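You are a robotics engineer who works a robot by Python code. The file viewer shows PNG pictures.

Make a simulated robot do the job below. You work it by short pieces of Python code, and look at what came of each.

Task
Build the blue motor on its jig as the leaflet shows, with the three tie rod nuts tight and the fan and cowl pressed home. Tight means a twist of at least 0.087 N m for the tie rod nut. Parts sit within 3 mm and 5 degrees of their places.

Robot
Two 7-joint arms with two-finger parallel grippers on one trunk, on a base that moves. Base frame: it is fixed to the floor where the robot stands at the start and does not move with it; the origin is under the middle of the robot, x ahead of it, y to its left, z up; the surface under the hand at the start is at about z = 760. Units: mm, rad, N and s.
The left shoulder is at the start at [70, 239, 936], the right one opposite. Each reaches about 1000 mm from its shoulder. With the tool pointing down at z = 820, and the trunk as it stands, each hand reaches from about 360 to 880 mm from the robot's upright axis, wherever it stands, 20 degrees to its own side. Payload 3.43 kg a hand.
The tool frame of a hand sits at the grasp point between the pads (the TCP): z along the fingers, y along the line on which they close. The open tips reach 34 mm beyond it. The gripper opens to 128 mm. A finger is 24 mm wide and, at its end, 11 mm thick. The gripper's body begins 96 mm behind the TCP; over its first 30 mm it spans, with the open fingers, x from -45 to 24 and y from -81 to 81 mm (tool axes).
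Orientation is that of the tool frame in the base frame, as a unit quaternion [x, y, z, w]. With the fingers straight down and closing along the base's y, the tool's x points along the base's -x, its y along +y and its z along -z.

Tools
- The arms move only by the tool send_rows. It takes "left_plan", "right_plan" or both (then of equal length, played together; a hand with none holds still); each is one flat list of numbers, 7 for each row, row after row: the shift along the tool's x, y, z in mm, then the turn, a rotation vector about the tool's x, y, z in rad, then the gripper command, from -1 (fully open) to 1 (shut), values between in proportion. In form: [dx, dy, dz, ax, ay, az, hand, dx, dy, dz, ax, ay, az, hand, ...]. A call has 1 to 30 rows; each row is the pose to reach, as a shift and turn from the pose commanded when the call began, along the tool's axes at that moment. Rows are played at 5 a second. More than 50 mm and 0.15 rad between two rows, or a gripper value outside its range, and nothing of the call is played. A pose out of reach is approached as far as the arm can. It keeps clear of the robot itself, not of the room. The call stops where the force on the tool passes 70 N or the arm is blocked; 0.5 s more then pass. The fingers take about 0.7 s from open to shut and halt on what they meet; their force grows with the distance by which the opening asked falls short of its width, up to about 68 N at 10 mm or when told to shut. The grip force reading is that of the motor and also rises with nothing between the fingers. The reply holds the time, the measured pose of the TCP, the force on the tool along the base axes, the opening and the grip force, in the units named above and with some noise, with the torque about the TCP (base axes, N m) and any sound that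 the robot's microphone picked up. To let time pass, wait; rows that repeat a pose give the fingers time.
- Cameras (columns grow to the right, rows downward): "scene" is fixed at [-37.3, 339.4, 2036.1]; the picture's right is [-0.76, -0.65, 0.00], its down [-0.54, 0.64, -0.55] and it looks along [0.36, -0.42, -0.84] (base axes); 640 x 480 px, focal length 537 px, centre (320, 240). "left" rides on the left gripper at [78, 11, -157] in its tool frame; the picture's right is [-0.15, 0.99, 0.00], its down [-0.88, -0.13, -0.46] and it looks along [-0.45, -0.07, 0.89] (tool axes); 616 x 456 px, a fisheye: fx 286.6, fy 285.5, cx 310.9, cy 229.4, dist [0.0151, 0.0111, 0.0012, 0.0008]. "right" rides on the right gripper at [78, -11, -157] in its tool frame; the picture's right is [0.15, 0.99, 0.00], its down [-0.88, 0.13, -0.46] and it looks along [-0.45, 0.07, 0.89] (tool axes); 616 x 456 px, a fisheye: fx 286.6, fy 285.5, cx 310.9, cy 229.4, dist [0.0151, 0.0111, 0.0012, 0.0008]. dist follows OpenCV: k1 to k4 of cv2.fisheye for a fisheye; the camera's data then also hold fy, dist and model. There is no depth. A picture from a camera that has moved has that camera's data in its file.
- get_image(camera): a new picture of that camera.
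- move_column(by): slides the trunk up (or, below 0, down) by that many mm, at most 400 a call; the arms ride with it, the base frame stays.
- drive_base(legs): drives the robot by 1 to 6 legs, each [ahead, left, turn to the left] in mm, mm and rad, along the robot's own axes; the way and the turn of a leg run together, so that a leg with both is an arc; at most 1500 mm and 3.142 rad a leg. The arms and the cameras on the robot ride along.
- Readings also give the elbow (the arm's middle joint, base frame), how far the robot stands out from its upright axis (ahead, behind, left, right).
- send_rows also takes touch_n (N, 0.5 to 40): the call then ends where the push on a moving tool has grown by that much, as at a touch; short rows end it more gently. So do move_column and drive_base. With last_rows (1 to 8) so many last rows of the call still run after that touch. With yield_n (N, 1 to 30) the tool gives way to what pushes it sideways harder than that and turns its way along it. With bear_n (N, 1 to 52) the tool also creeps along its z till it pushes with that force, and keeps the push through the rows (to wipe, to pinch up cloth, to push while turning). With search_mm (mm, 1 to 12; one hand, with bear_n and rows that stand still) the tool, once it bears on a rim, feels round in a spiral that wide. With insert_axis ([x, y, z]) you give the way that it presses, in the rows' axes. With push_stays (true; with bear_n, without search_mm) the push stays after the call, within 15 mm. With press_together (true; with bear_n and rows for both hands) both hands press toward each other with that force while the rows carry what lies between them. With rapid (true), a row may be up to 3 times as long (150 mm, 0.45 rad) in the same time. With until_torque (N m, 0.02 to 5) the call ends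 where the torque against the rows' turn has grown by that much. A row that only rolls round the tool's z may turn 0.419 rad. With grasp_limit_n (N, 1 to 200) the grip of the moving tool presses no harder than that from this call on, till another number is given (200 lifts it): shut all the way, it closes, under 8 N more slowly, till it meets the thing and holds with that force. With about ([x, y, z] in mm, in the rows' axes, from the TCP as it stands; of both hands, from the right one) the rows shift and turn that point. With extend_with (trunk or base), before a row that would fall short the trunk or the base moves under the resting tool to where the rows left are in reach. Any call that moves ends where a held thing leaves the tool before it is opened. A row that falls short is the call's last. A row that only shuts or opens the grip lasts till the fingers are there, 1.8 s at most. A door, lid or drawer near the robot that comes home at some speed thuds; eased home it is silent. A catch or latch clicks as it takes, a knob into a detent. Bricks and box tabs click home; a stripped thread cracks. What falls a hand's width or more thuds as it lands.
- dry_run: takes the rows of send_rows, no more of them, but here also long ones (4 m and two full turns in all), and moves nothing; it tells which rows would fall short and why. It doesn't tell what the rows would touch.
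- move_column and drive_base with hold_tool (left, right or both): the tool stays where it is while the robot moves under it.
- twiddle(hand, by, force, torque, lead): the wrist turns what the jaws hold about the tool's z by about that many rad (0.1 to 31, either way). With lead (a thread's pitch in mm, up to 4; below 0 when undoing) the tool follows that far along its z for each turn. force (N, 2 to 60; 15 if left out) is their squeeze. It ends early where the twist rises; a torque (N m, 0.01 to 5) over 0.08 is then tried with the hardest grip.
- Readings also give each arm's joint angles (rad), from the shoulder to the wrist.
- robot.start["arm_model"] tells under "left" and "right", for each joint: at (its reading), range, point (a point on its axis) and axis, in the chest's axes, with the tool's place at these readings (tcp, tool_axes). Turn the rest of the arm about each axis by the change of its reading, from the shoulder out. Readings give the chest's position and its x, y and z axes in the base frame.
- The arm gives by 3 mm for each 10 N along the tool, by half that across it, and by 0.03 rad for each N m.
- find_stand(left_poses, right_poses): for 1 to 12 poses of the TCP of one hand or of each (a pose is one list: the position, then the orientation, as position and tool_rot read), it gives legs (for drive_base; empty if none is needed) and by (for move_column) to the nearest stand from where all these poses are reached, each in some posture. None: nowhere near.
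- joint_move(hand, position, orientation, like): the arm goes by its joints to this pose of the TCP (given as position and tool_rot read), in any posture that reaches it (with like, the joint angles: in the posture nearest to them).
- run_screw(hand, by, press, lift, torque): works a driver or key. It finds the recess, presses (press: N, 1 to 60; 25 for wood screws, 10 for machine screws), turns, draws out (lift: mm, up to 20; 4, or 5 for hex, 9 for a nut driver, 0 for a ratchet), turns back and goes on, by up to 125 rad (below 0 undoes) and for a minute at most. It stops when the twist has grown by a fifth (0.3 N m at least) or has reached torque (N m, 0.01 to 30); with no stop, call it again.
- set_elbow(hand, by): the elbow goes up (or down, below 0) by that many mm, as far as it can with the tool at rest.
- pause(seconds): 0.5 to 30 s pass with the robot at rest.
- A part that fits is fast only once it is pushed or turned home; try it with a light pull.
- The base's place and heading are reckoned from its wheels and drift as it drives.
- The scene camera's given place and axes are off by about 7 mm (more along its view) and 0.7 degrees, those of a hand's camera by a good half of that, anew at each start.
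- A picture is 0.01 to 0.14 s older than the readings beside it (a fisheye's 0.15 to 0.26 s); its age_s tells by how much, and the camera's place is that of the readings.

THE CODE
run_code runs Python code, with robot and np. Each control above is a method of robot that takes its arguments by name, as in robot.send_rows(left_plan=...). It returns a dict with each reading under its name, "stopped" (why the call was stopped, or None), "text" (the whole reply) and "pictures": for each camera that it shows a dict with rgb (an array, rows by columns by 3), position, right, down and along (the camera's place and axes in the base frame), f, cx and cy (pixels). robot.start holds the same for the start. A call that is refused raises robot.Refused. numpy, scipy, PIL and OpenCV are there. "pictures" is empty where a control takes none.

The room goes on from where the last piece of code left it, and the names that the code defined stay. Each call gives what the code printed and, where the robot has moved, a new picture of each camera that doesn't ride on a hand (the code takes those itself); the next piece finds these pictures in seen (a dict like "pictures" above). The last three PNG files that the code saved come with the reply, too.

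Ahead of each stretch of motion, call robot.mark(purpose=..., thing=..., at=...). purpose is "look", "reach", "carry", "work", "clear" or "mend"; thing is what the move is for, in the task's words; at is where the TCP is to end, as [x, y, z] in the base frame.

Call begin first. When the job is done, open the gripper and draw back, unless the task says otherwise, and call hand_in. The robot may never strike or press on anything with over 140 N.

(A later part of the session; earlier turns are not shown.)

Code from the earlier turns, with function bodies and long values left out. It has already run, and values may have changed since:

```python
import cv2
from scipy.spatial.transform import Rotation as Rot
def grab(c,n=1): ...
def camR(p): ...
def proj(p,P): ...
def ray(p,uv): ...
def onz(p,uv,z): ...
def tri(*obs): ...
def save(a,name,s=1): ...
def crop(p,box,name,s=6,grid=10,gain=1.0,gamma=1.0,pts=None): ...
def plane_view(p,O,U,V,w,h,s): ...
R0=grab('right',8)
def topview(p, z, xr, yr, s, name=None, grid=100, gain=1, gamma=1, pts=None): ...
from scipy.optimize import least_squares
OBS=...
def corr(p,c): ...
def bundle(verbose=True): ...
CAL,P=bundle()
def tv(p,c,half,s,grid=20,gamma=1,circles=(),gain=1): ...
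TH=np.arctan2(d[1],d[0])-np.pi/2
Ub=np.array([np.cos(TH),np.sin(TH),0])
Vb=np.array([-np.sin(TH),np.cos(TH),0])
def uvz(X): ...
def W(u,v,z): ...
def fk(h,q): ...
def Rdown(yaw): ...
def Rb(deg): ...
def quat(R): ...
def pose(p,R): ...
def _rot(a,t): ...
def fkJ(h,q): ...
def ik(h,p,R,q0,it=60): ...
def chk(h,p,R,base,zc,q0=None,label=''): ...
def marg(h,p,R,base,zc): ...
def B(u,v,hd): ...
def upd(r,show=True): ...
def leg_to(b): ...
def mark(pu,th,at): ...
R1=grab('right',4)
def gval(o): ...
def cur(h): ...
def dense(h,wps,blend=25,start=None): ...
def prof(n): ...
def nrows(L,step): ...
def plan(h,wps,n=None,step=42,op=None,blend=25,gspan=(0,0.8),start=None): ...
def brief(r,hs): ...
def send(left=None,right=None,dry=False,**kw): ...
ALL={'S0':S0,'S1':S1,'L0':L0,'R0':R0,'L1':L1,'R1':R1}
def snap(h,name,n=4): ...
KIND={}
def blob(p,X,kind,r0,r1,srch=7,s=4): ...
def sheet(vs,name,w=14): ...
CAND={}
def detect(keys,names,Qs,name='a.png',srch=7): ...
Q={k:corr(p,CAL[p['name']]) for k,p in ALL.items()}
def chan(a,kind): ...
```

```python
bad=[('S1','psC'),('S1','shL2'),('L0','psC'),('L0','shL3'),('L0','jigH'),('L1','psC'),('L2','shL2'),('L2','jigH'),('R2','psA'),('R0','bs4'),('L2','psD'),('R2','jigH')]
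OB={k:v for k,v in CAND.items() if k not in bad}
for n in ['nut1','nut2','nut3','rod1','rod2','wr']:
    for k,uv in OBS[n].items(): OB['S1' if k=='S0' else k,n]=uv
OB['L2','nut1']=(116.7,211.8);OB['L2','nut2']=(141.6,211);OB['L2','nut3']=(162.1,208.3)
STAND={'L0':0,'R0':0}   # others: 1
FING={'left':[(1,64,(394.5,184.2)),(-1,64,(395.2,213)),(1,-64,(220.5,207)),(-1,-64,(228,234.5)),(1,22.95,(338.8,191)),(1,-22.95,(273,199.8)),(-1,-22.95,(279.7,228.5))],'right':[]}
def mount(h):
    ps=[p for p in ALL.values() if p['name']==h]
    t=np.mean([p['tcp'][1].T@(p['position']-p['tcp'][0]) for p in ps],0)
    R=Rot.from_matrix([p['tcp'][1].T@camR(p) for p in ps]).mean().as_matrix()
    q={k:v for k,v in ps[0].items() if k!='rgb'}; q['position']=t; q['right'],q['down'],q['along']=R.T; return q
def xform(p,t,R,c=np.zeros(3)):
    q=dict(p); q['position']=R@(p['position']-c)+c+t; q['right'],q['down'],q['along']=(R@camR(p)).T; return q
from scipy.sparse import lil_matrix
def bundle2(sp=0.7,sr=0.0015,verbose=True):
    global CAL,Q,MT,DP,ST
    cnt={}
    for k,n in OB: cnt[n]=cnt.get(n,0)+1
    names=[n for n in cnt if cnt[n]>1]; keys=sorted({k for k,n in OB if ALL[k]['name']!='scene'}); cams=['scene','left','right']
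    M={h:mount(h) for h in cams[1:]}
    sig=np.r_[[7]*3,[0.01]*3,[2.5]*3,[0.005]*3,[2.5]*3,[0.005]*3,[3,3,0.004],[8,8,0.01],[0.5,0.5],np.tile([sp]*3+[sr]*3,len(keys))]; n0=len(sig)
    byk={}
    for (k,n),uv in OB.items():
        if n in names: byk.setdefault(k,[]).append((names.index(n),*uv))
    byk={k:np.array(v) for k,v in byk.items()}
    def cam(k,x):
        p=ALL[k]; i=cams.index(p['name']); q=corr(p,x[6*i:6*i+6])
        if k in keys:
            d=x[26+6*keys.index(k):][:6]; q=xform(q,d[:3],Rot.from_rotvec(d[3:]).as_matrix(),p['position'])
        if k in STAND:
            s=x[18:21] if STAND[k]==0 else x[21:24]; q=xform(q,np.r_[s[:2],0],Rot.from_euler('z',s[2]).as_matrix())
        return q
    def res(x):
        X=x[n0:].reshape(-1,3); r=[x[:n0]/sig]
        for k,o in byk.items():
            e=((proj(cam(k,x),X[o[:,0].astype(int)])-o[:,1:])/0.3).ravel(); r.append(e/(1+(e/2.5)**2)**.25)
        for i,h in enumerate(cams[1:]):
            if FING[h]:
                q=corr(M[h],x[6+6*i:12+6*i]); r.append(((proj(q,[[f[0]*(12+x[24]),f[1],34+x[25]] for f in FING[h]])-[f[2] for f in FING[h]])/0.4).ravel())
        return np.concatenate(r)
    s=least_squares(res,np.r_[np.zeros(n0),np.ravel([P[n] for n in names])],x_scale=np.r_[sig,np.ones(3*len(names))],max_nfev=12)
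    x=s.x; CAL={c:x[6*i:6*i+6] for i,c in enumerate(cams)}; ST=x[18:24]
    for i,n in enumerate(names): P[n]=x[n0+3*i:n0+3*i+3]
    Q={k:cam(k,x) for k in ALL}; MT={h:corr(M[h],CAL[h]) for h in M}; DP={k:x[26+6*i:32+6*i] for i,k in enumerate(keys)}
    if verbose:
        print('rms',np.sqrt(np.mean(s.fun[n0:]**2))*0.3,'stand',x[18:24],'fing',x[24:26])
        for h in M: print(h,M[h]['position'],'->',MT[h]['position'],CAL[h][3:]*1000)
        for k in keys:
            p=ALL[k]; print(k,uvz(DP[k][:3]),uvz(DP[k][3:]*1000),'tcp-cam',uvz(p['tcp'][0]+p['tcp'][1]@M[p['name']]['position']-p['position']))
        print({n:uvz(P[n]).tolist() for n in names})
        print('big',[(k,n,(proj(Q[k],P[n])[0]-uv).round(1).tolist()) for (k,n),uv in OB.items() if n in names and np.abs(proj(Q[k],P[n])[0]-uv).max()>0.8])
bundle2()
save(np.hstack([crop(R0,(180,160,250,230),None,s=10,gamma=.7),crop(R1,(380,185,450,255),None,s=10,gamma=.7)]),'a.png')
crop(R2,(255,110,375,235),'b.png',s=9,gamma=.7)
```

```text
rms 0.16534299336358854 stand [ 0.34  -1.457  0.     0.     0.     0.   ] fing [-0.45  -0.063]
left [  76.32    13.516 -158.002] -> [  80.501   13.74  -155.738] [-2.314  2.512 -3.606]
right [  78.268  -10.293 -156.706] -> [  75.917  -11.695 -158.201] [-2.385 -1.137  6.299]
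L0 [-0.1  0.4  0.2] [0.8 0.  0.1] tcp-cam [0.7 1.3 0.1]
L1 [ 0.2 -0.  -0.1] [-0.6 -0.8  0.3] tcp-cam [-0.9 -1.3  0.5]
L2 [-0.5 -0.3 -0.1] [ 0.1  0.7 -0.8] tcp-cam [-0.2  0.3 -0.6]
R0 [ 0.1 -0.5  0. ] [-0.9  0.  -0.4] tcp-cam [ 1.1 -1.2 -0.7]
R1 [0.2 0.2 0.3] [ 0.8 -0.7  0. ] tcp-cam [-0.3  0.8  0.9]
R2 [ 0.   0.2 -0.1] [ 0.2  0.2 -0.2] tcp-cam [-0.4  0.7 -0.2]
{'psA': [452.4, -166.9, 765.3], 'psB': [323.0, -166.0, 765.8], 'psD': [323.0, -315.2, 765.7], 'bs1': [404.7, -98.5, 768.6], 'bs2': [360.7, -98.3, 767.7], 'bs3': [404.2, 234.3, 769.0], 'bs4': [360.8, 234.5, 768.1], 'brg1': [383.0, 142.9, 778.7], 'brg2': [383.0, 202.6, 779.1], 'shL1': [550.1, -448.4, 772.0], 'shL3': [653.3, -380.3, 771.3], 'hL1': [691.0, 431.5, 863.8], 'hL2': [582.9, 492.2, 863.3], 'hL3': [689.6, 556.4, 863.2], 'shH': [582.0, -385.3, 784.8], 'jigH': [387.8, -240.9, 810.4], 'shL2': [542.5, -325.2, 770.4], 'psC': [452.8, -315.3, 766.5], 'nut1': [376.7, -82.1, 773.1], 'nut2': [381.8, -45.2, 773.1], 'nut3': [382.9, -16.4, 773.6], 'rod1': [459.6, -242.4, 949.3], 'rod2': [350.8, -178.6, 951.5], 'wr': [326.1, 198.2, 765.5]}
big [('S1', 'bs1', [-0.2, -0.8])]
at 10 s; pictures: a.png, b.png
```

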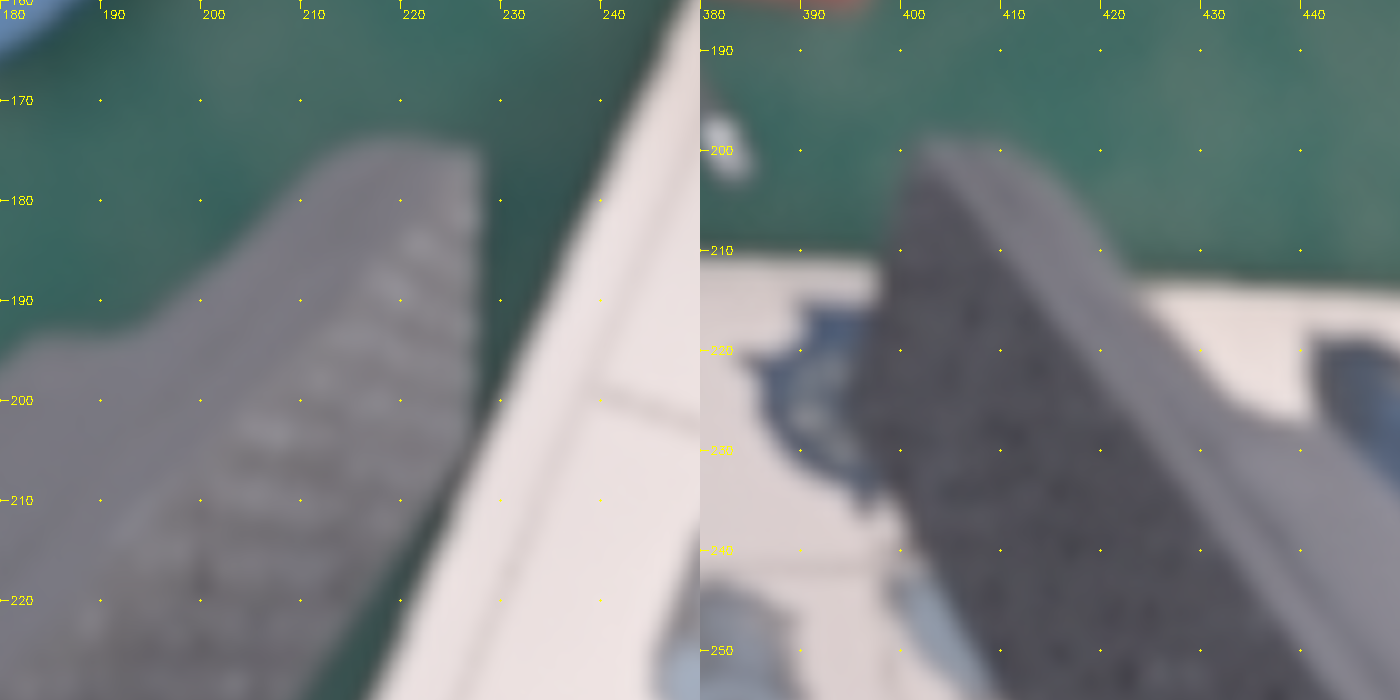

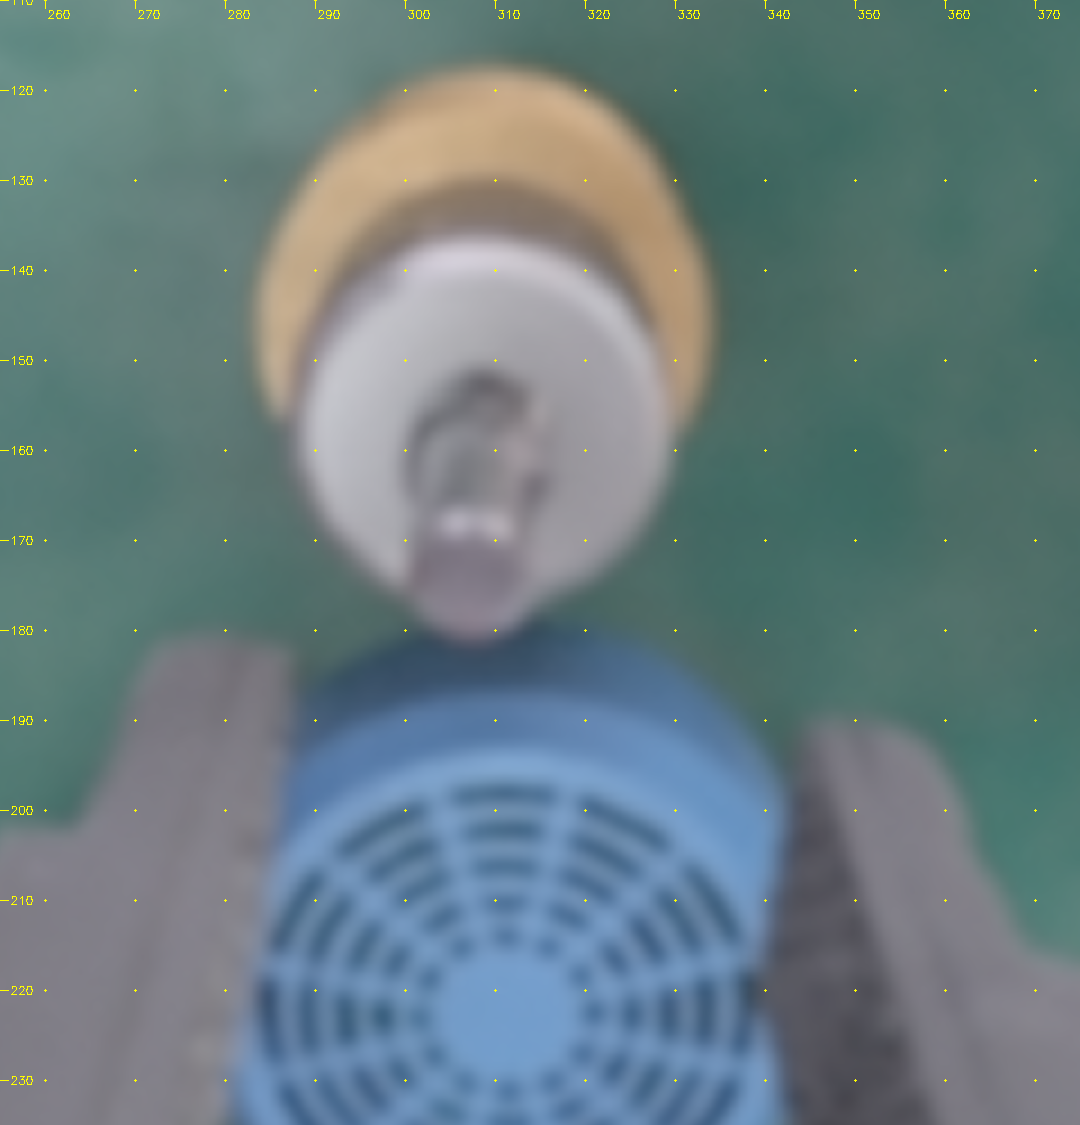

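```python
FING['right']=[(1,-64,(228,174.5)),(-1,-64,(227.3,203.5)),(1,64,(401.8,198.3)),(-1,64,(394.7,226)),(1,-20,(287.7,181.6)),(1,20,(344.6,189.6)),(-1,20,(338.8,219))]
bundle2()
from scipy.ndimage import map_coordinates
def circ(c,r,a=None):
    a=np.radians(np.arange(0,360,5)) if a is None else a
    return np.array(c)+r*np.c_[np.cos(a),np.sin(a),0*a]
def fitc(p,c,r,kind='bright',sign=0,w=2.0,arcs=None,fixr=False,it=3,off=0):
    # sign=+1: channel rises outward. arcs in degrees from direction 'off'
    c=np.array(c,float); a=np.radians(np.concatenate([np.arange(x,y,3.) for x,y in (arcs or [(0,360)])]))+off
    im=chan(p['rgb'],kind) if kind!='lum' else p['rgb'].mean(-1)
    for k in range(it):
        t=np.linspace(-w,w,41); pts=np.array([circ(c,r+x,a) for x in t]); uv=proj(p,pts.reshape(-1,3))
        v=map_coordinates(im,[uv[:,1],uv[:,0]],order=3,mode='nearest').reshape(41,-1); g=np.gradient(v,axis=0); g=np.abs(g) if sign==0 else g*sign
        j=g.argmax(0); st=g.max(0); ok=(j>0)&(j<40)&(st>0.25*np.median(st)); E=pts[j,np.arange(len(a))][ok]
        f=lambda x:np.hypot(E[:,0]-x[0],E[:,1]-x[1])-(r if fixr else x[2])
        s=least_squares(f,[c[0],c[1],r],loss='cauchy',f_scale=0.25); c[:2]=s.x[:2]
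        if not fixr: r=s.x[2]
    return c,r,np.median(np.abs(s.fun)),E
def tvb(p,c,half,s,circles=(),gamma=.75,pts=None,U=None,V=None):
    U=Ub if U is None else np.array(U);V=Vb if V is None else np.array(V); c=np.array(c,float)
    a=plane_view(p,c+half*U+half*V,-V,-U,2*half,2*half,s); a=np.ascontiguousarray((255*(np.clip(a,0,255)/255)**gamma).astype(np.uint8))
    f=lambda X:(int(round((half-(X-c)@V)*s)),int(round((half-(X-c)@U)*s)))
    cv2.drawMarker(a,f(c),(0,255,0),0,9,1)
    for r in circles:
        for X in circ(c,r,np.radians(np.arange(0,360,10))): cv2.circle(a,f(X),1,(0,255,0),-1)
    if pts is not None:
        for X in pts: cv2.circle(a,f(X),1,(255,255,0),-1)
    return a
vs=[]
for k in ['R0','R1','R2','L1','L2','S1']:
    c,r,e,E=fitc(Q[k],W(387.8,-241,823),16.3,'lum',1,w=3); print(k,uvz(c),round(r,2),round(e,2)); vs.append(tvb(Q[k],c,60,3.5,(r,),pts=E))
    OB[k,'pock']=tuple(proj(Q[k],c)[0])
X,e=tri(*[(Q[k],OB[k,'pock']) for k in ['R0','R1','R2','L1','L2','S1']]);print(uvz(X),e); P['pock']=X
sheet(vs,'a.png',3)
c,r,e,E=fitc(Q['L2'],P['brg1'],14,'red',-1);print(uvz(c),r,e)
c,r,e,E=fitc(Q['L2'],P['brg1'],16,'grey',-1,w=1.5);print(uvz(c),r,e)
save(tvb(Q['L2'],c,25,14,(r,),pts=E),'b.png')
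```

```text
rms 0.17984145931679602 stand [-0.104 -0.822 -0.    -0.     0.     0.   ] fing [-0.458 -0.046]
left [  76.32    13.516 -158.002] -> [  80.622   13.681 -155.64 ] [-2.979  2.932 -4.879]
right [  78.268  -10.293 -156.706] -> [  74.078  -13.021 -158.605] [-1.262 -0.578  4.172]
L0 [0.1 0.4 0.3] [ 0.5 -0.3  0.6] tcp-cam [0.7 1.3 0.1]
L1 [ 0.3 -0.   0.1] [-0.6 -0.9  0.4] tcp-cam [-0.9 -1.3  0.5]
L2 [-0.4 -0.5 -0.3] [-0.   0.7 -0.7] tcp-cam [-0.2  0.3 -0.6]
R0 [-0.  -0.4 -0.1] [-0.7  0.4 -0.6] tcp-cam [ 1.1 -1.2 -0.7]
R1 [0.1 0.4 0.3] [ 1.4 -0.6 -0. ] tcp-cam [-0.3  0.8  0.9]
R2 [ 0.   0.2 -0.1] [ 0.3  0.2 -0.2] tcp-cam [-0.4  0.7 -0.2]
{'psA': [453.1, -167.5, 764.9], 'psB': [323.5, -166.8, 765.3], 'psD': [323.9, -316.2, 765.3], 'bs1': [405.3, -99.0, 768.2], 'bs2': [361.2, -98.9, 767.2], 'bs3': [404.3, 234.1, 768.5], 'bs4': [360.8, 234.3, 767.4], 'brg1': [383.2, 142.6, 778.1], 'brg2': [383.0, 202.4, 778.6], 'shL1': [551.4, -449.4, 771.5], 'shL3': [654.5, -380.7, 771.1], 'hL1': [691.0, 431.9, 863.1], 'hL2': [582.7, 492.6, 862.7], 'hL3': [689.5, 557.6, 861.6], 'shH': [583.2, -385.9, 784.6], 'jigH': [388.6, -241.6, 810.0], 'shL2': [543.5, -325.8, 770.0], 'psC': [453.7, -316.1, 766.1], 'nut1': [377.2, -82.7, 772.6], 'nut2': [382.2, -45.7, 772.6], 'nut3': [383.2, -16.9, 773.1], 'rod1': [460.8, -243.0, 948.7], 'rod2': [351.5, -179.2, 951.2], 'wr': [326.1, 197.9, 765.1]}
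big [('S1', 'bs1', [-0.2, -0.8])]
R0 [ 389.2 -240.7  823. ] 17.46 0.14
R1 [ 387.5 -243.2  823. ] 16.9 0.15
R2 [ 387.2 -245.6  823. ] 16.86 0.28
L1 [ 389.4 -239.5  823. ] 17.07 0.16
L2 [ 386.  -232.7  823. ] 16.29 0.49
S1 [ 386.1 -239.7  823. ] 17.25 0.32
[ 388.3 -241.6  818.1] [array([-0.1, -0.3]), array([0.1, 0.1]), array([-0. , -0.1]), array([-0.1,  0. ]), array([0.2, 0.2]), array([-0.1,  0. ])]
[382.9 142.3 778.1] 14.721889313878629 0.20744987875283716
[382.6 142.5 778.1] 17.86039125150062 0.21813084570856844
at 10 s; pictures: a.png, b.png
```

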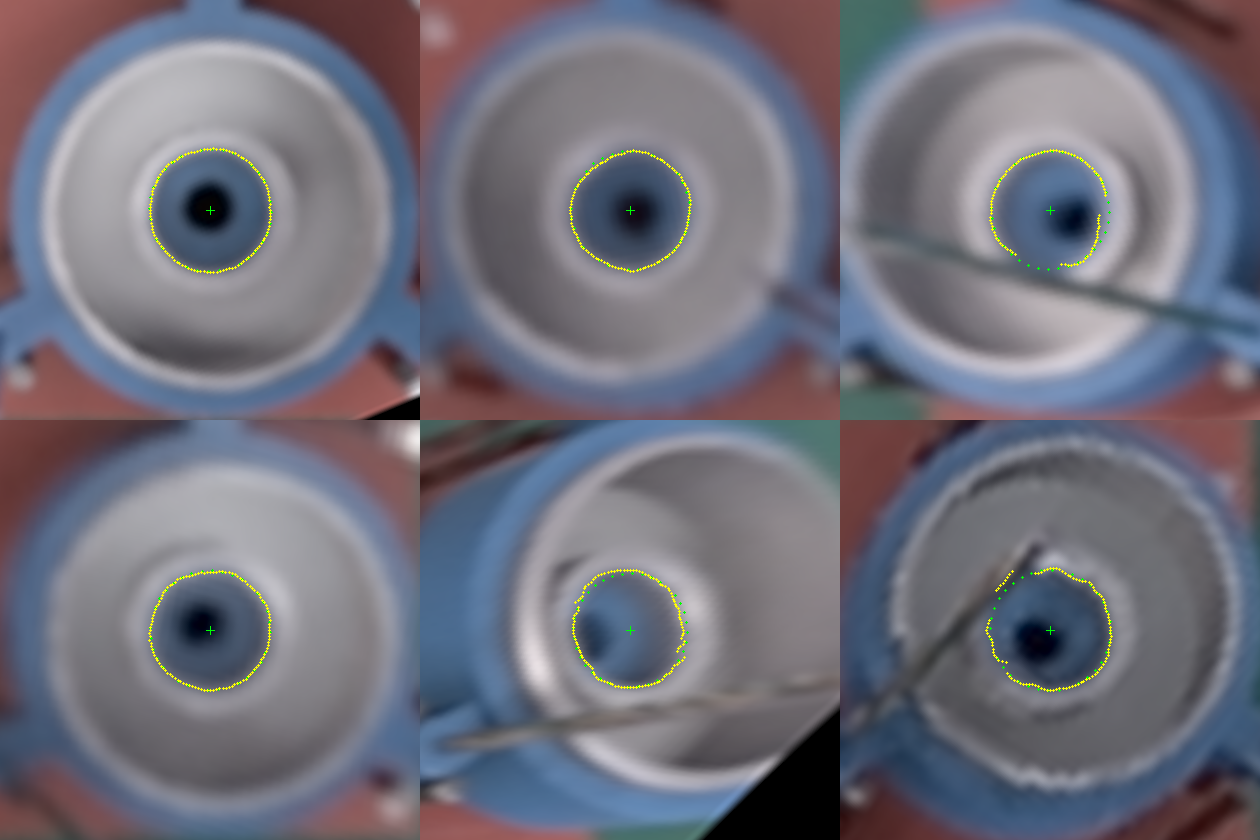

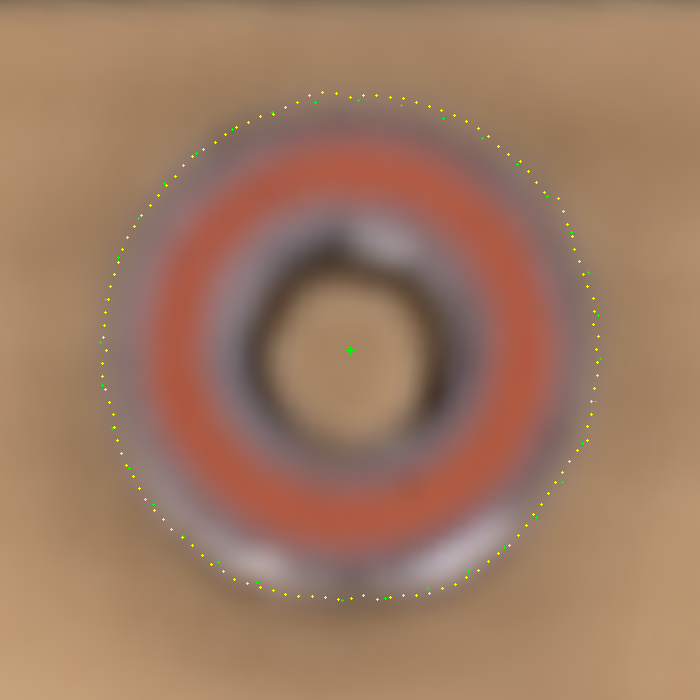

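```python
def toolpose(p):
    M=mount(p['name']); R=camR(p)@camR(M).T; return p['position']-R@M['position'],R
def tp(h):
    p=grab(h,1); return toolpose(p)
def desc(p,R): return '%s yaw %.2f tilt %s'%(uvz(p),Rot.from_matrix(R@Rb(0).T).as_euler('zyx',degrees=True)[0],(1000*np.array([R[:,2]@Ub,R[:,2]@Vb])).round(1))
def look(h,name,n=4):
    p=snap(h,name,n); Q[name]=corr(p,CAL[h])
    if h!='scene': print(name,'tool by cam',desc(*toolpose(p)))
    return Q[name]
def tcam(name):
    q=dict(MT[ALL[name]['name']]); q['rgb']=ALL[name]['rgb']; return q
def go(h,wps,hold=0,dry=False,n=None,step=42,op=None,blend=25,gspan=(0,0.8),**kw):
    rows=plan(h,wps,n=n,step=step,op=op,blend=blend,gspan=gspan,start=tp(h))
    if hold: rows=np.vstack([rows]+[rows[-1:]]*hold)
    return send(**{h:rows},dry=dry,**kw)
def grip(h,op,n=1,**kw): return send(**{h:np.array([[0,0,0,0,0,0,gval(op)]]*n)},**kw)
b1=W(383,142.4,806.3)
mark('reach','bearing',b1)
go('left',[(b1,Rb(0))],step=25)
look('left','L3'); save(L3['rgb'],'a.png',2)
c,r,e,E=fitc(Q['L3'],P['brg1'],14.5,'red',-1);print(uvz(c),r,e)
c,r,e,E=fitc(tcam('L3'),[0,0,28.3],14.5,'red',-1,w=3);print(c,r,e)
```

```text
t 11.8 stopped: None
  left uvz [384.6 143.2 805.5] yaw -0.41 tilt(u,v mrad) [1.4 4.3] F [-0.4  0.5 -0.1] T [-0.01 -0.   -0.03] open 45.9 grip 0.1 q [ 1.74  0.78 -2.2   2.26  1.33 -1.1   1.48] elb [ 328.  433. 1204.]
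   left joints allow a turn about the tool's z of : [4.538, -1.571]
L3 tool by cam [383.3 141.8 805.5] yaw -0.38 tilt [0.3 5.1]
[380.4 142.6 778.1] 14.276350209632255 0.22580105590617006
[ 2.085  0.953 28.3  ] 14.366503280268066 0.2720664229960077
at 12 s; pictures: scene, a.png
```

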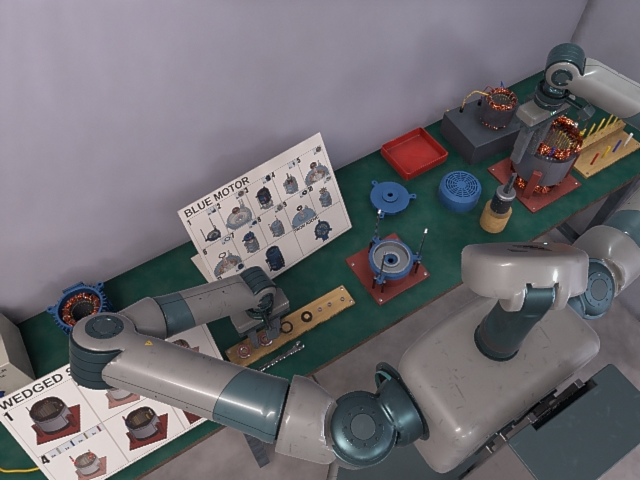

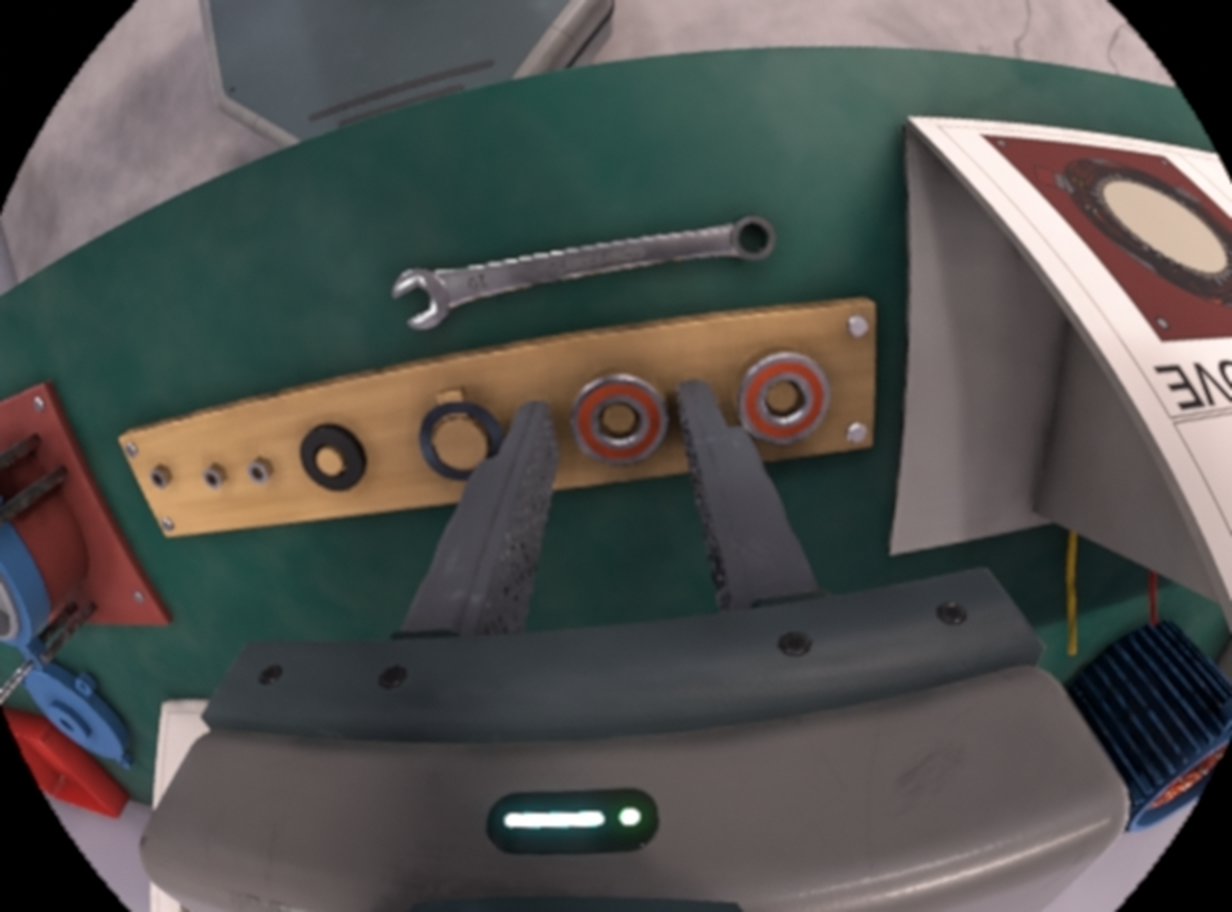

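```python
CAND={}
detect(['L3'],['psA','psB','bs1','bs2','bs3','bs4','brg1','brg2','shH'],Q)
OB.update(CAND)
bundle2(sp=1.0,sr=0.002)
for i in range(3):
    p=grab('left',1); print(p['position'],p['along'],p['age_s'], fitc(corr(p,CAL['left']),P['brg1'],14.5,'red',-1)[:2])
```

```text
rms 0.1776929265383199 stand [ 0.048 -0.575 -0.    -0.    -0.    -0.   ] fing [-0.46  -0.039]
left [  76.703   12.993 -158.041] -> [  80.457   13.668 -155.768] [-2.402  2.634 -5.125]
right [  78.268  -10.293 -156.706] -> [  74.083  -12.681 -158.576] [-1.11  -2.065  3.316]
L0 [ 0.1  0.5 -0.1] [ 0.7 -0.8  0.6] tcp-cam [0.5 0.7 0.1]
L1 [0.4 0.  0.2] [-0.8 -1.2  0.3] tcp-cam [-1.3 -1.8  0.5]
L2 [-0.9 -0.5 -1.4] [ 0.   0.8 -0.6] tcp-cam [-0.5 -0.3 -0.5]
L3 [ 0.4 -0.   1.5] [-0.1  0.2  0.5] tcp-cam [ 1.2  1.6 -0.1]
R0 [-0.1 -0.6 -0.5] [-0.5  0.6 -0.7] tcp-cam [ 1.1 -1.2 -0.7]
R1 [0.  0.5 0.6] [ 1.6 -0.5 -0.1] tcp-cam [-0.3  0.8  0.9]
R2 [ 0.   0.1 -0.3] [-0.   0.3 -0.2] tcp-cam [-0.4  0.7 -0.2]
{'psA': [453.5, -167.6, 763.6], 'psB': [323.3, -167.0, 763.6], 'psD': [323.9, -316.6, 764.0], 'bs1': [405.2, -99.1, 766.0], 'bs2': [361.4, -99.0, 765.7], 'bs3': [404.5, 234.8, 766.7], 'bs4': [360.9, 234.9, 766.4], 'brg1': [383.2, 143.0, 776.2], 'brg2': [383.1, 203.0, 776.4], 'shL1': [551.7, -450.1, 770.7], 'shL3': [655.5, -381.8, 769.2], 'hL1': [692.0, 433.2, 861.6], 'hL2': [583.3, 494.0, 861.2], 'hL3': [690.2, 558.4, 860.9], 'shH': [583.6, -386.5, 783.5], 'jigH': [388.6, -241.9, 808.9], 'shL2': [543.9, -326.4, 768.8], 'psC': [453.8, -316.6, 765.0], 'nut1': [377.3, -82.7, 771.1], 'nut2': [382.3, -45.7, 771.1], 'nut3': [383.4, -16.8, 771.5], 'rod1': [460.8, -243.1, 948.2], 'rod2': [351.5, -179.2, 950.4], 'wr': [326.2, 198.5, 763.1], 'pock': [388.4, -241.8, 816.8]}
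big []
[339.5  51.5 963.6] [ 0.407 -0.202 -0.891] 0.221 (array([407.12 ,  17.082, 776.248]), np.float64(14.470490179415643))
[339.5  51.5 963.6] [ 0.407 -0.202 -0.891] 0.221 (array([407.535,  17.051, 776.248]), np.float64(14.287415435252893))
[339.5  51.5 963.6] [ 0.407 -0.202 -0.891] 0.221 (array([407.123,  17.01 , 776.248]), np.float64(14.546330604897264))
at 12 s; pictures: a.png
```

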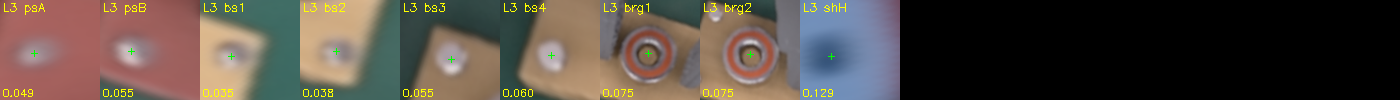

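```python
def true(name):
    q=Q[name]; M=MT[q['name']]; R=camR(q)@camR(M).T; return q['position']-R@M['position'],R
def go(h,wps,frm=None,hold=0,dry=False,n=None,step=42,op=None,blend=25,gspan=(0,0.8),then=None,**kw):
    st=tp(h) if frm is None else (true(frm) if isinstance(frm,str) else frm)
    rows=plan(h,wps,n=n,step=step,op=op,blend=blend,gspan=gspan,start=st)
    if hold: rows=np.vstack([rows]+[rows[-1:]]*hold)
    if then is not None: rows=np.vstack([rows,np.r_[rows[-1,:6],gval(then)]])
    return send(**{h:rows},dry=dry,**kw)
print(desc(*true('L3')))
go('left',[(W(383.2,143,805.4),Rb(0))],frm='L3',n=1,then=0,grasp_limit_n=35)
look('left','L4'); 
c,r,e,E=fitc(tcam('L4'),[0,0,29.2],14.5,'red',-1,w=3);print(c,r,e)
CAND={}
detect(['L4'],['psA','psB','bs1','bs2','bs3','bs4','brg2','shH'],Q,name='b.png')
OB.update(CAND); bundle2(sp=1.0,sr=0.002,verbose=False); print(desc(*true('L4')))
crop(L4,(250,160,370,260),'a.png',s=8)
```

```text
[383.7 141.8 807. ] yaw -0.35 tilt [0.  5.1]
t 12.6 stopped: None
  left uvz [383.8 144.3 804.5] yaw 0.06 tilt(u,v mrad) [2.  0.3] F [ 0.4 -0.4 -0.5] T [-0.    0.01 -0.03] open 34.2 grip 21.3 q [ 1.72  0.8  -2.17  2.26  1.31 -1.12  1.48] elb [ 322.  440. 1194.]
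   left joints allow a turn about the tool's z of : [4.538, -1.571]
L4 tool by cam [384.  143.3 804.2] yaw 0.12 tilt [4.  2.3]
[-0.303 -0.823 29.2  ] 14.643967692007765 0.17449050941702282
[383.3 143.3 804.1] yaw 0.18 tilt [4.8 0.8]
at 13 s; pictures: scene, b.png, a.png
```

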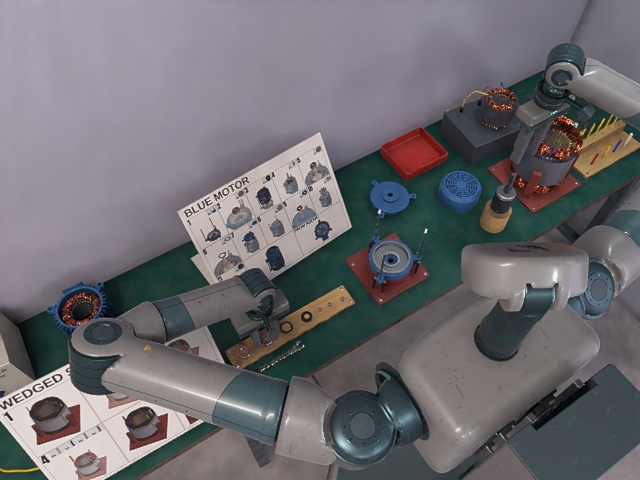

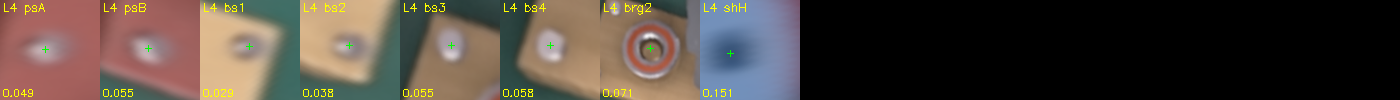

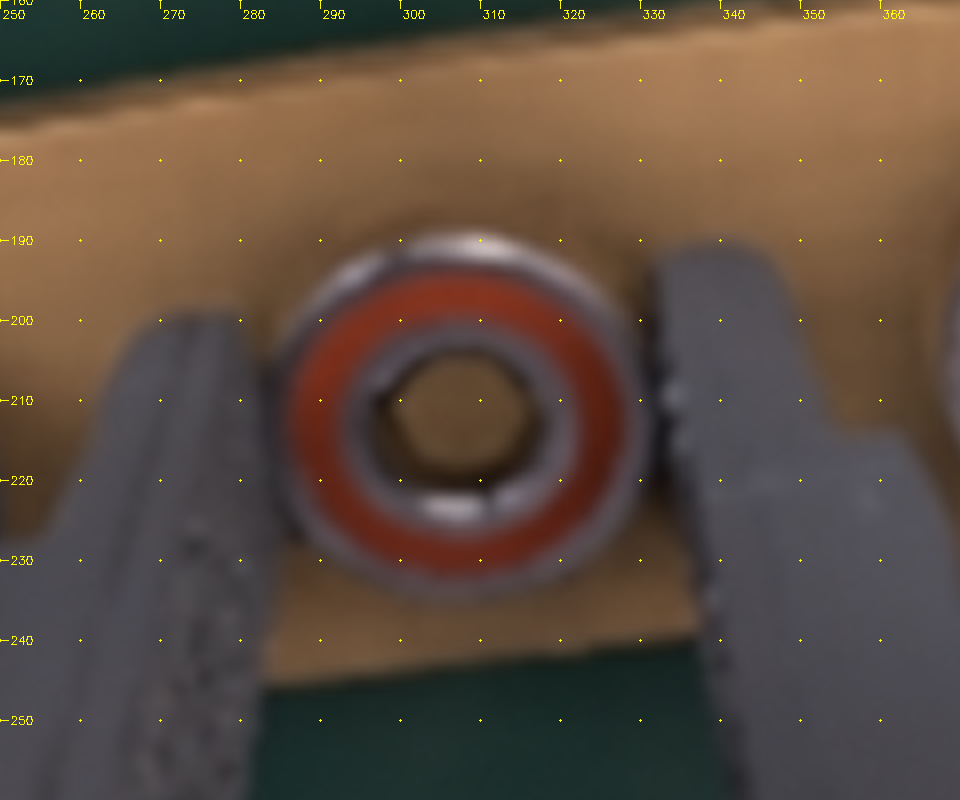

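```python
J=P['pock'].copy(); Ju,Jv=uvz(J)[:2]; print(uvz(J))
mark('carry','bearing',W(Ju,Jv,851))
go('left',[(W(383,143,860),Rb(0)),(W(386,-60,1015),Rb(0)),(W(Ju,Jv,1020),Rb(0)),(W(Ju,Jv,872),Rb(0))],frm='L4',blend=22)
look('left','L5');look('right','R5'); save(L5['rgb'],'a.png',2); crop(R5,(420,120,616,300),'b.png',s=5)
```

```text
[ 388.6 -241.6  816.6]
t 16.8 stopped: None
  left uvz [ 389.3 -241.3  871.8] yaw 0.06 tilt(u,v mrad) [-1.7 -2.3] F [ 0.1 -0.1 -0.6] T [-0.01 -0.   -0.01] open 33.7 grip 32.9 q [ 1.79 -0.12 -1.96  1.75  1.73 -1.13  1.79] elb [ 420.   69. 1250.]
   left joints allow a turn about the tool's z of : [4.712, -1.396]
L5 tool by cam [ 389.3 -241.4  871.1] yaw 0.08 tilt [-0.3 -2.2]
R5 tool by cam [ 355.2 -586.5 1081.1] yaw 0.26 tilt [ 5.1 -0.5]
at 17 s; pictures: scene, a.png, b.png
```

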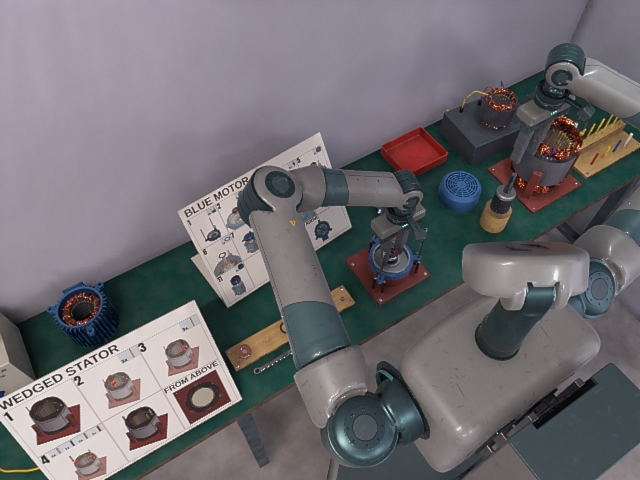

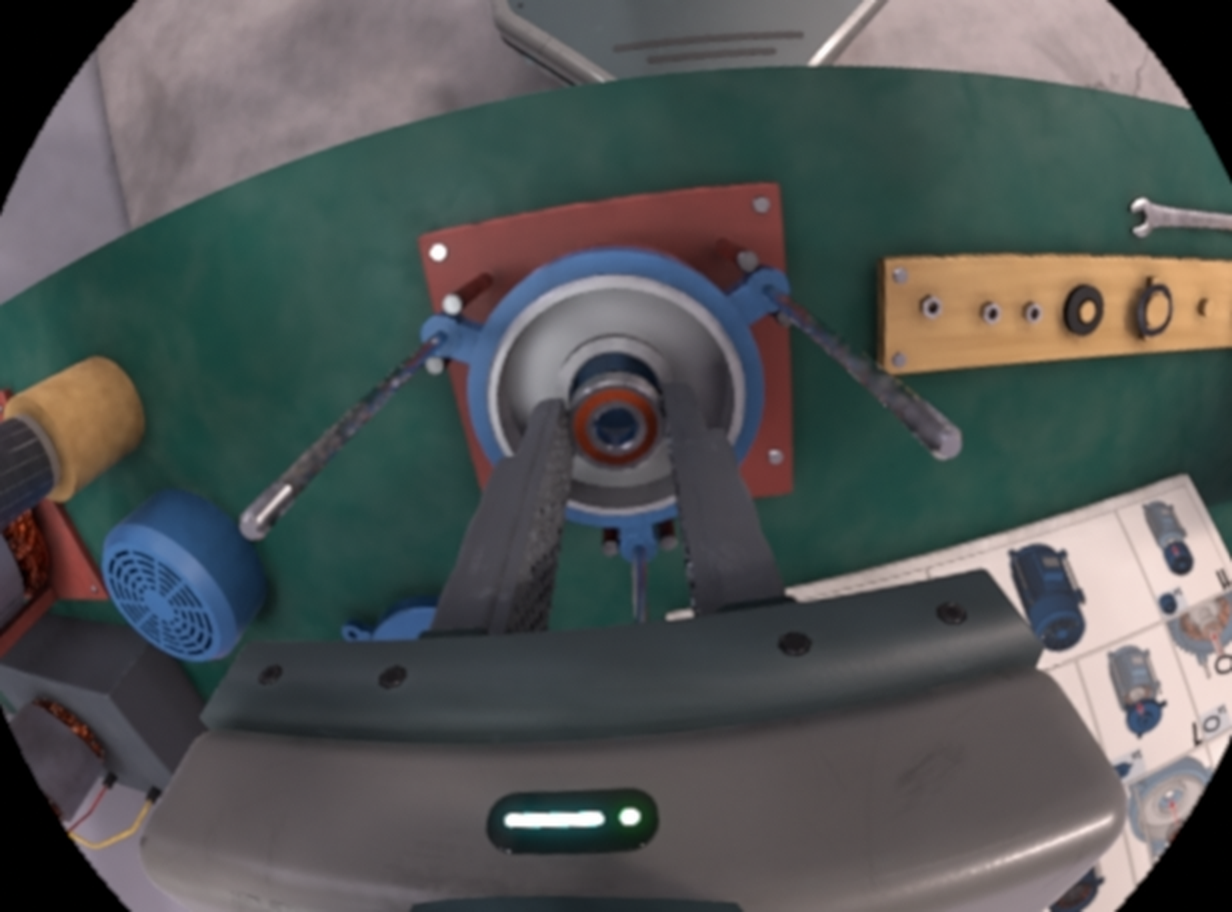

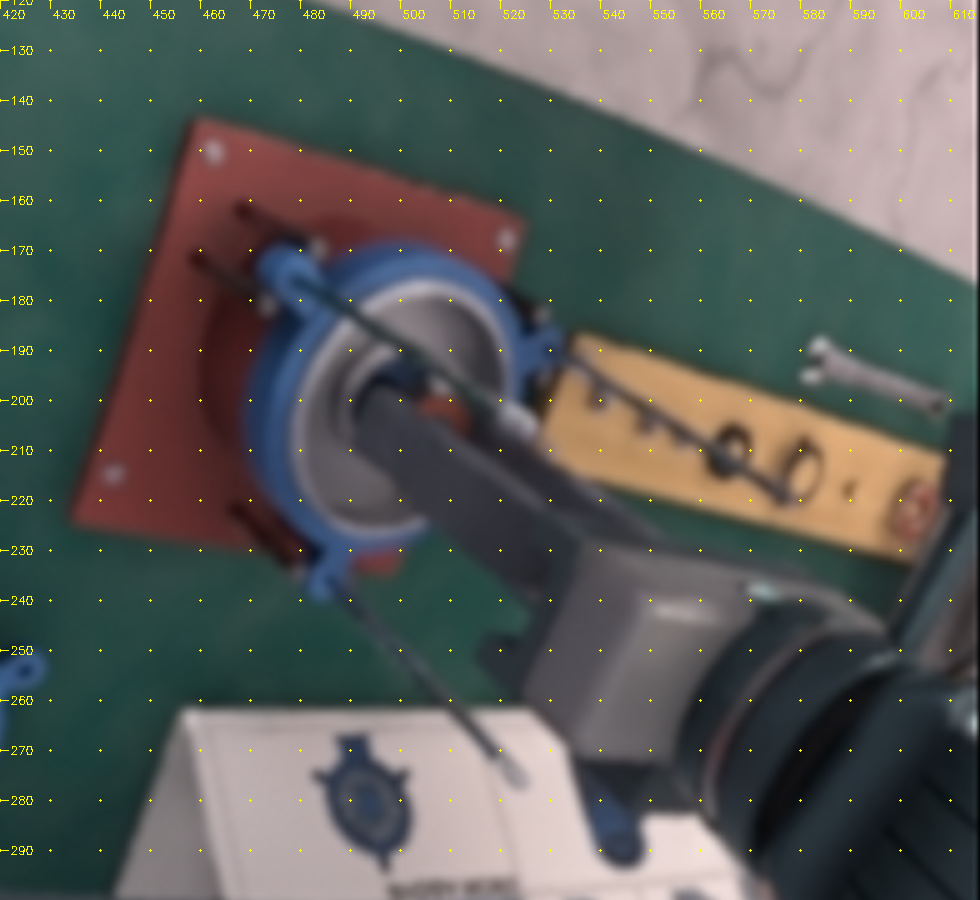

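```python
CAND={}
detect(['L5'],['psA','psB','psD','bs1','bs2'],Q,name='c.png')
OB.update(CAND); bundle2(sp=1.0,sr=0.002,verbose=False); print(desc(*true('L5')),uvz(P['pock']))
cb,r,e,E=fitc(tcam('L5'),[0,0,27.8],14.5,'red',-1,w=3);print('bearing in tool',cb,r,e)
c,r,e,E=fitc(Q['L5'],P['pock'],17.6,'lum',1,w=2,arcs=[(100,260)],off=TH);print(uvz(c),r,e)
v1=tvb(Q['L5'],c,60,6,(r,),pts=E)
obs=[]
for k in ['R0','R1','R2','L1','L2','L5','S1']:
    c,r,e,E=fitc(Q[k],W(388.4,-241.6,831),49,'grey',1,w=3); print(k,uvz(c),round(r,2),round(e,2)); obs.append((Q[k],proj(Q[k],c)[0]))
X,e=tri(*obs);print('spigot',uvz(X),e)
save(v1,'a.png')
P['rod3']=W(353,-305,950)
vs=[]
for k in ['L1','R0','R1','R2','L5','S1']:
    for n in ['rod1','rod2','rod3']:
        u=proj(Q[k],P[n])[0].round()
        if 0<u[1]<(456 if k!='L5' else 300):
            a=crop(ALL[k],(u[0]-15,u[1]-15,u[0]+15,u[1]+15),None,s=10,grid=5,pts=proj(Q[k],P[n]),gamma=.8); cv2.putText(a,k+n,(200,290),0,.6,(0,255,255),1); vs.append(a)
sheet(vs,'b.png',4)
```

```text
[ 389.8 -241.4  872. ] yaw 0.01 tilt [ 0.5 -1.7] [ 388.6 -241.5  816.2]
bearing in tool [ 0.1   -0.433 27.8  ] 14.311418770093498 0.1504427760489353
[ 388.2 -242.2  816.2] 17.97245508582647 0.09781966626288074
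R0 [ 389.3 -241.1  831. ] 49.77 0.14
R1 [ 387.2 -243.5  831. ] 50.28 0.18
R2 [ 386.9 -245.5  831. ] 50.2 0.33
L1 [ 389.6 -238.9  831. ] 50.15 0.26
L2 [ 386.4 -236.2  831. ] 50.29 0.55
L5 [ 386.6 -241.4  831. ] 48.73 0.15
S1 [ 386.9 -239.6  831. ] 50.28 0.28
spigot [ 388.3 -241.7  826.9] [array([ 0.1, -0.4]), array([0.3, 0.2]), array([0.1, 0.2]), array([-0.5, -0. ]), array([ 0.9, -0.1]), array([0. , 0.1]), array([0.2, 0.1])]
at 17 s; pictures: c.png, a.png, b.png
```

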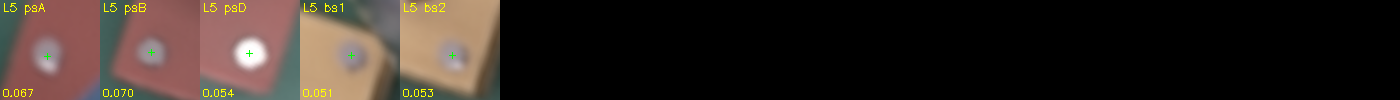

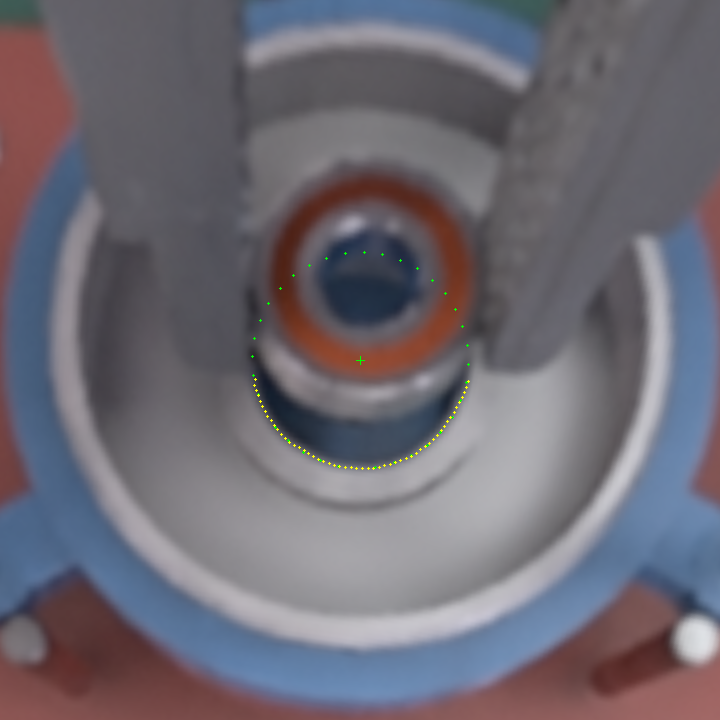

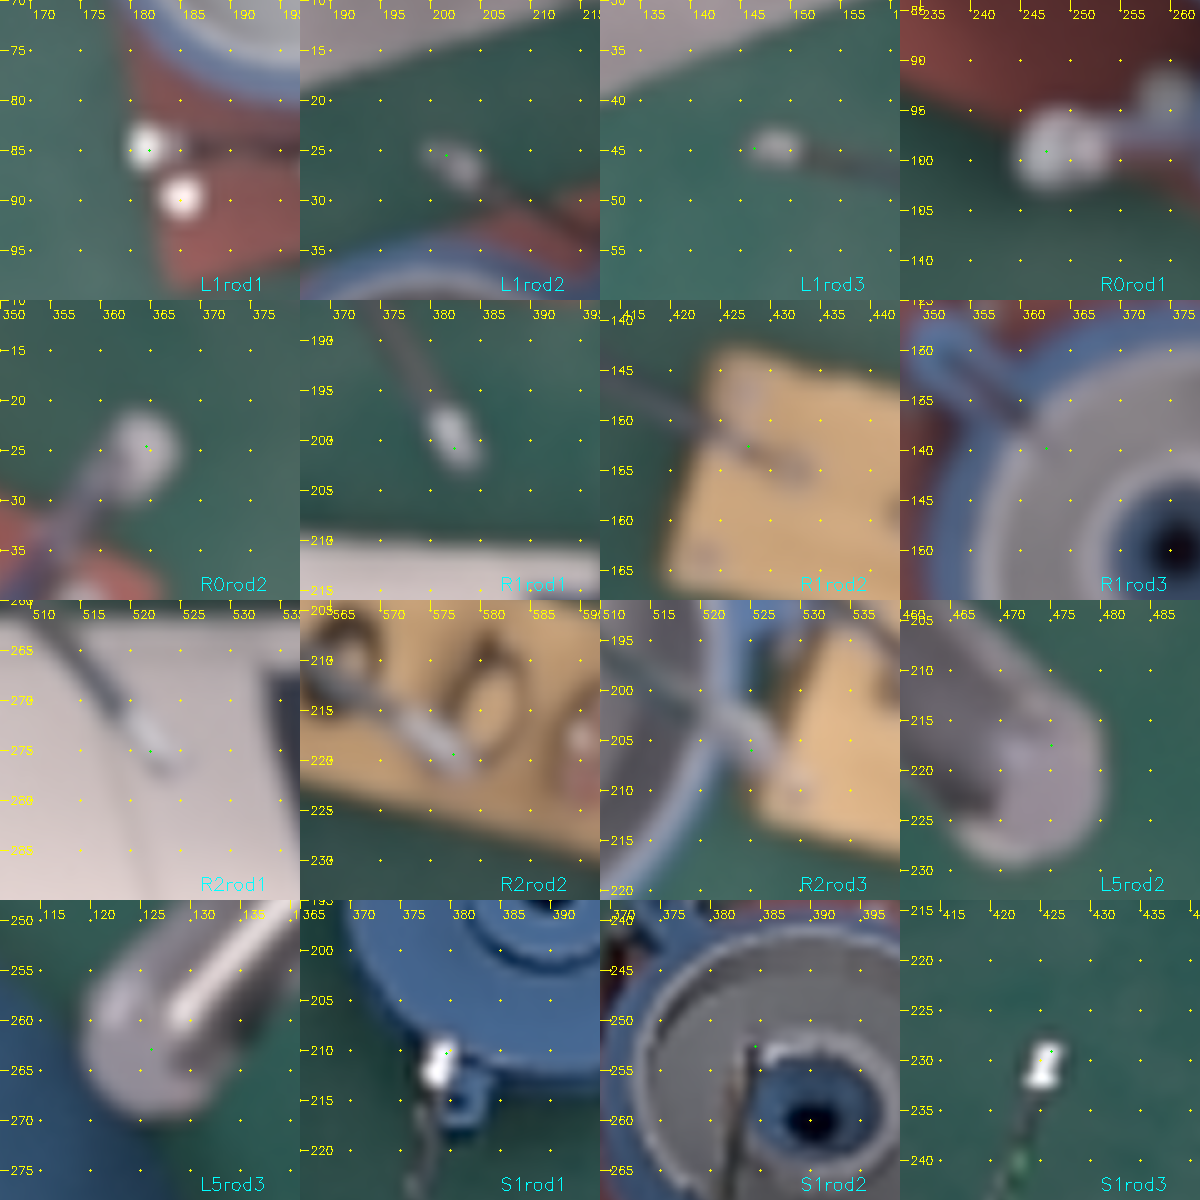

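```python
OB['L5','rod2']=(473,222.2);OB['L5','rod3']=(126,262.8);OB['S1','rod3']=(425.8,229.3);OB['L1','rod3']=(147.2,44.6);OB['L1','rod1']=(181.5,84.7);OB['L1','rod2']=(200.8,25.3);OB['R1','rod1']=(383,201.2);OB['R2','rod1']=(523,276);OB['R2','rod2']=(577.8,219.7)
OB['L5','nut1']=(465.5,153.3)
del OB['L5','nut1']
Ju,Jv=388.3,-241.7
st=true('L5')
pts=[W(388.4,-241.3,z) for z in (866,861,858,856,854.5,853,851.5,850,848.5,847)]
rows=np.array([np.r_[st[1].T@(p-st[0]),Rot.from_matrix(st[1].T@Rb(0)).as_rotvec(),1] for p in pts])
r=send(left=rows,touch_n=10)
look('left','L6');crop(L6,(230,130,390,270),'a.png',s=7,gamma=.7)
```

```text
t 19.2 stopped: stopped in row 10 (left hand): the force on the tool changed by as much as was asked; the commanded pose now lies on the row's line, as far along as the tool got
  left uvz [ 388.4 -241.3  856.9] yaw 0.06 tilt(u,v mrad) [-2.  -0.3] F [ 0.4 -0.3  0.4] T [ 0.03 -0.   -0.02] open 33.7 grip 32.5 q [ 1.77 -0.13 -1.98  1.74  1.7  -1.12  1.8 ] elb [ 422.   65. 1237.]
   left joints allow a turn about the tool's z of : [4.712, -1.222]
   stopped in row 10 (left hand) : the force on the tool changed by as much as was asked; the commanded pose now lies on the row's line, as far along as the tool got
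L6 tool by cam [ 387.4 -241.8  855.4] yaw 0.05 tilt [-0.8 -1. ]
at 19 s; pictures: scene, a.png
```

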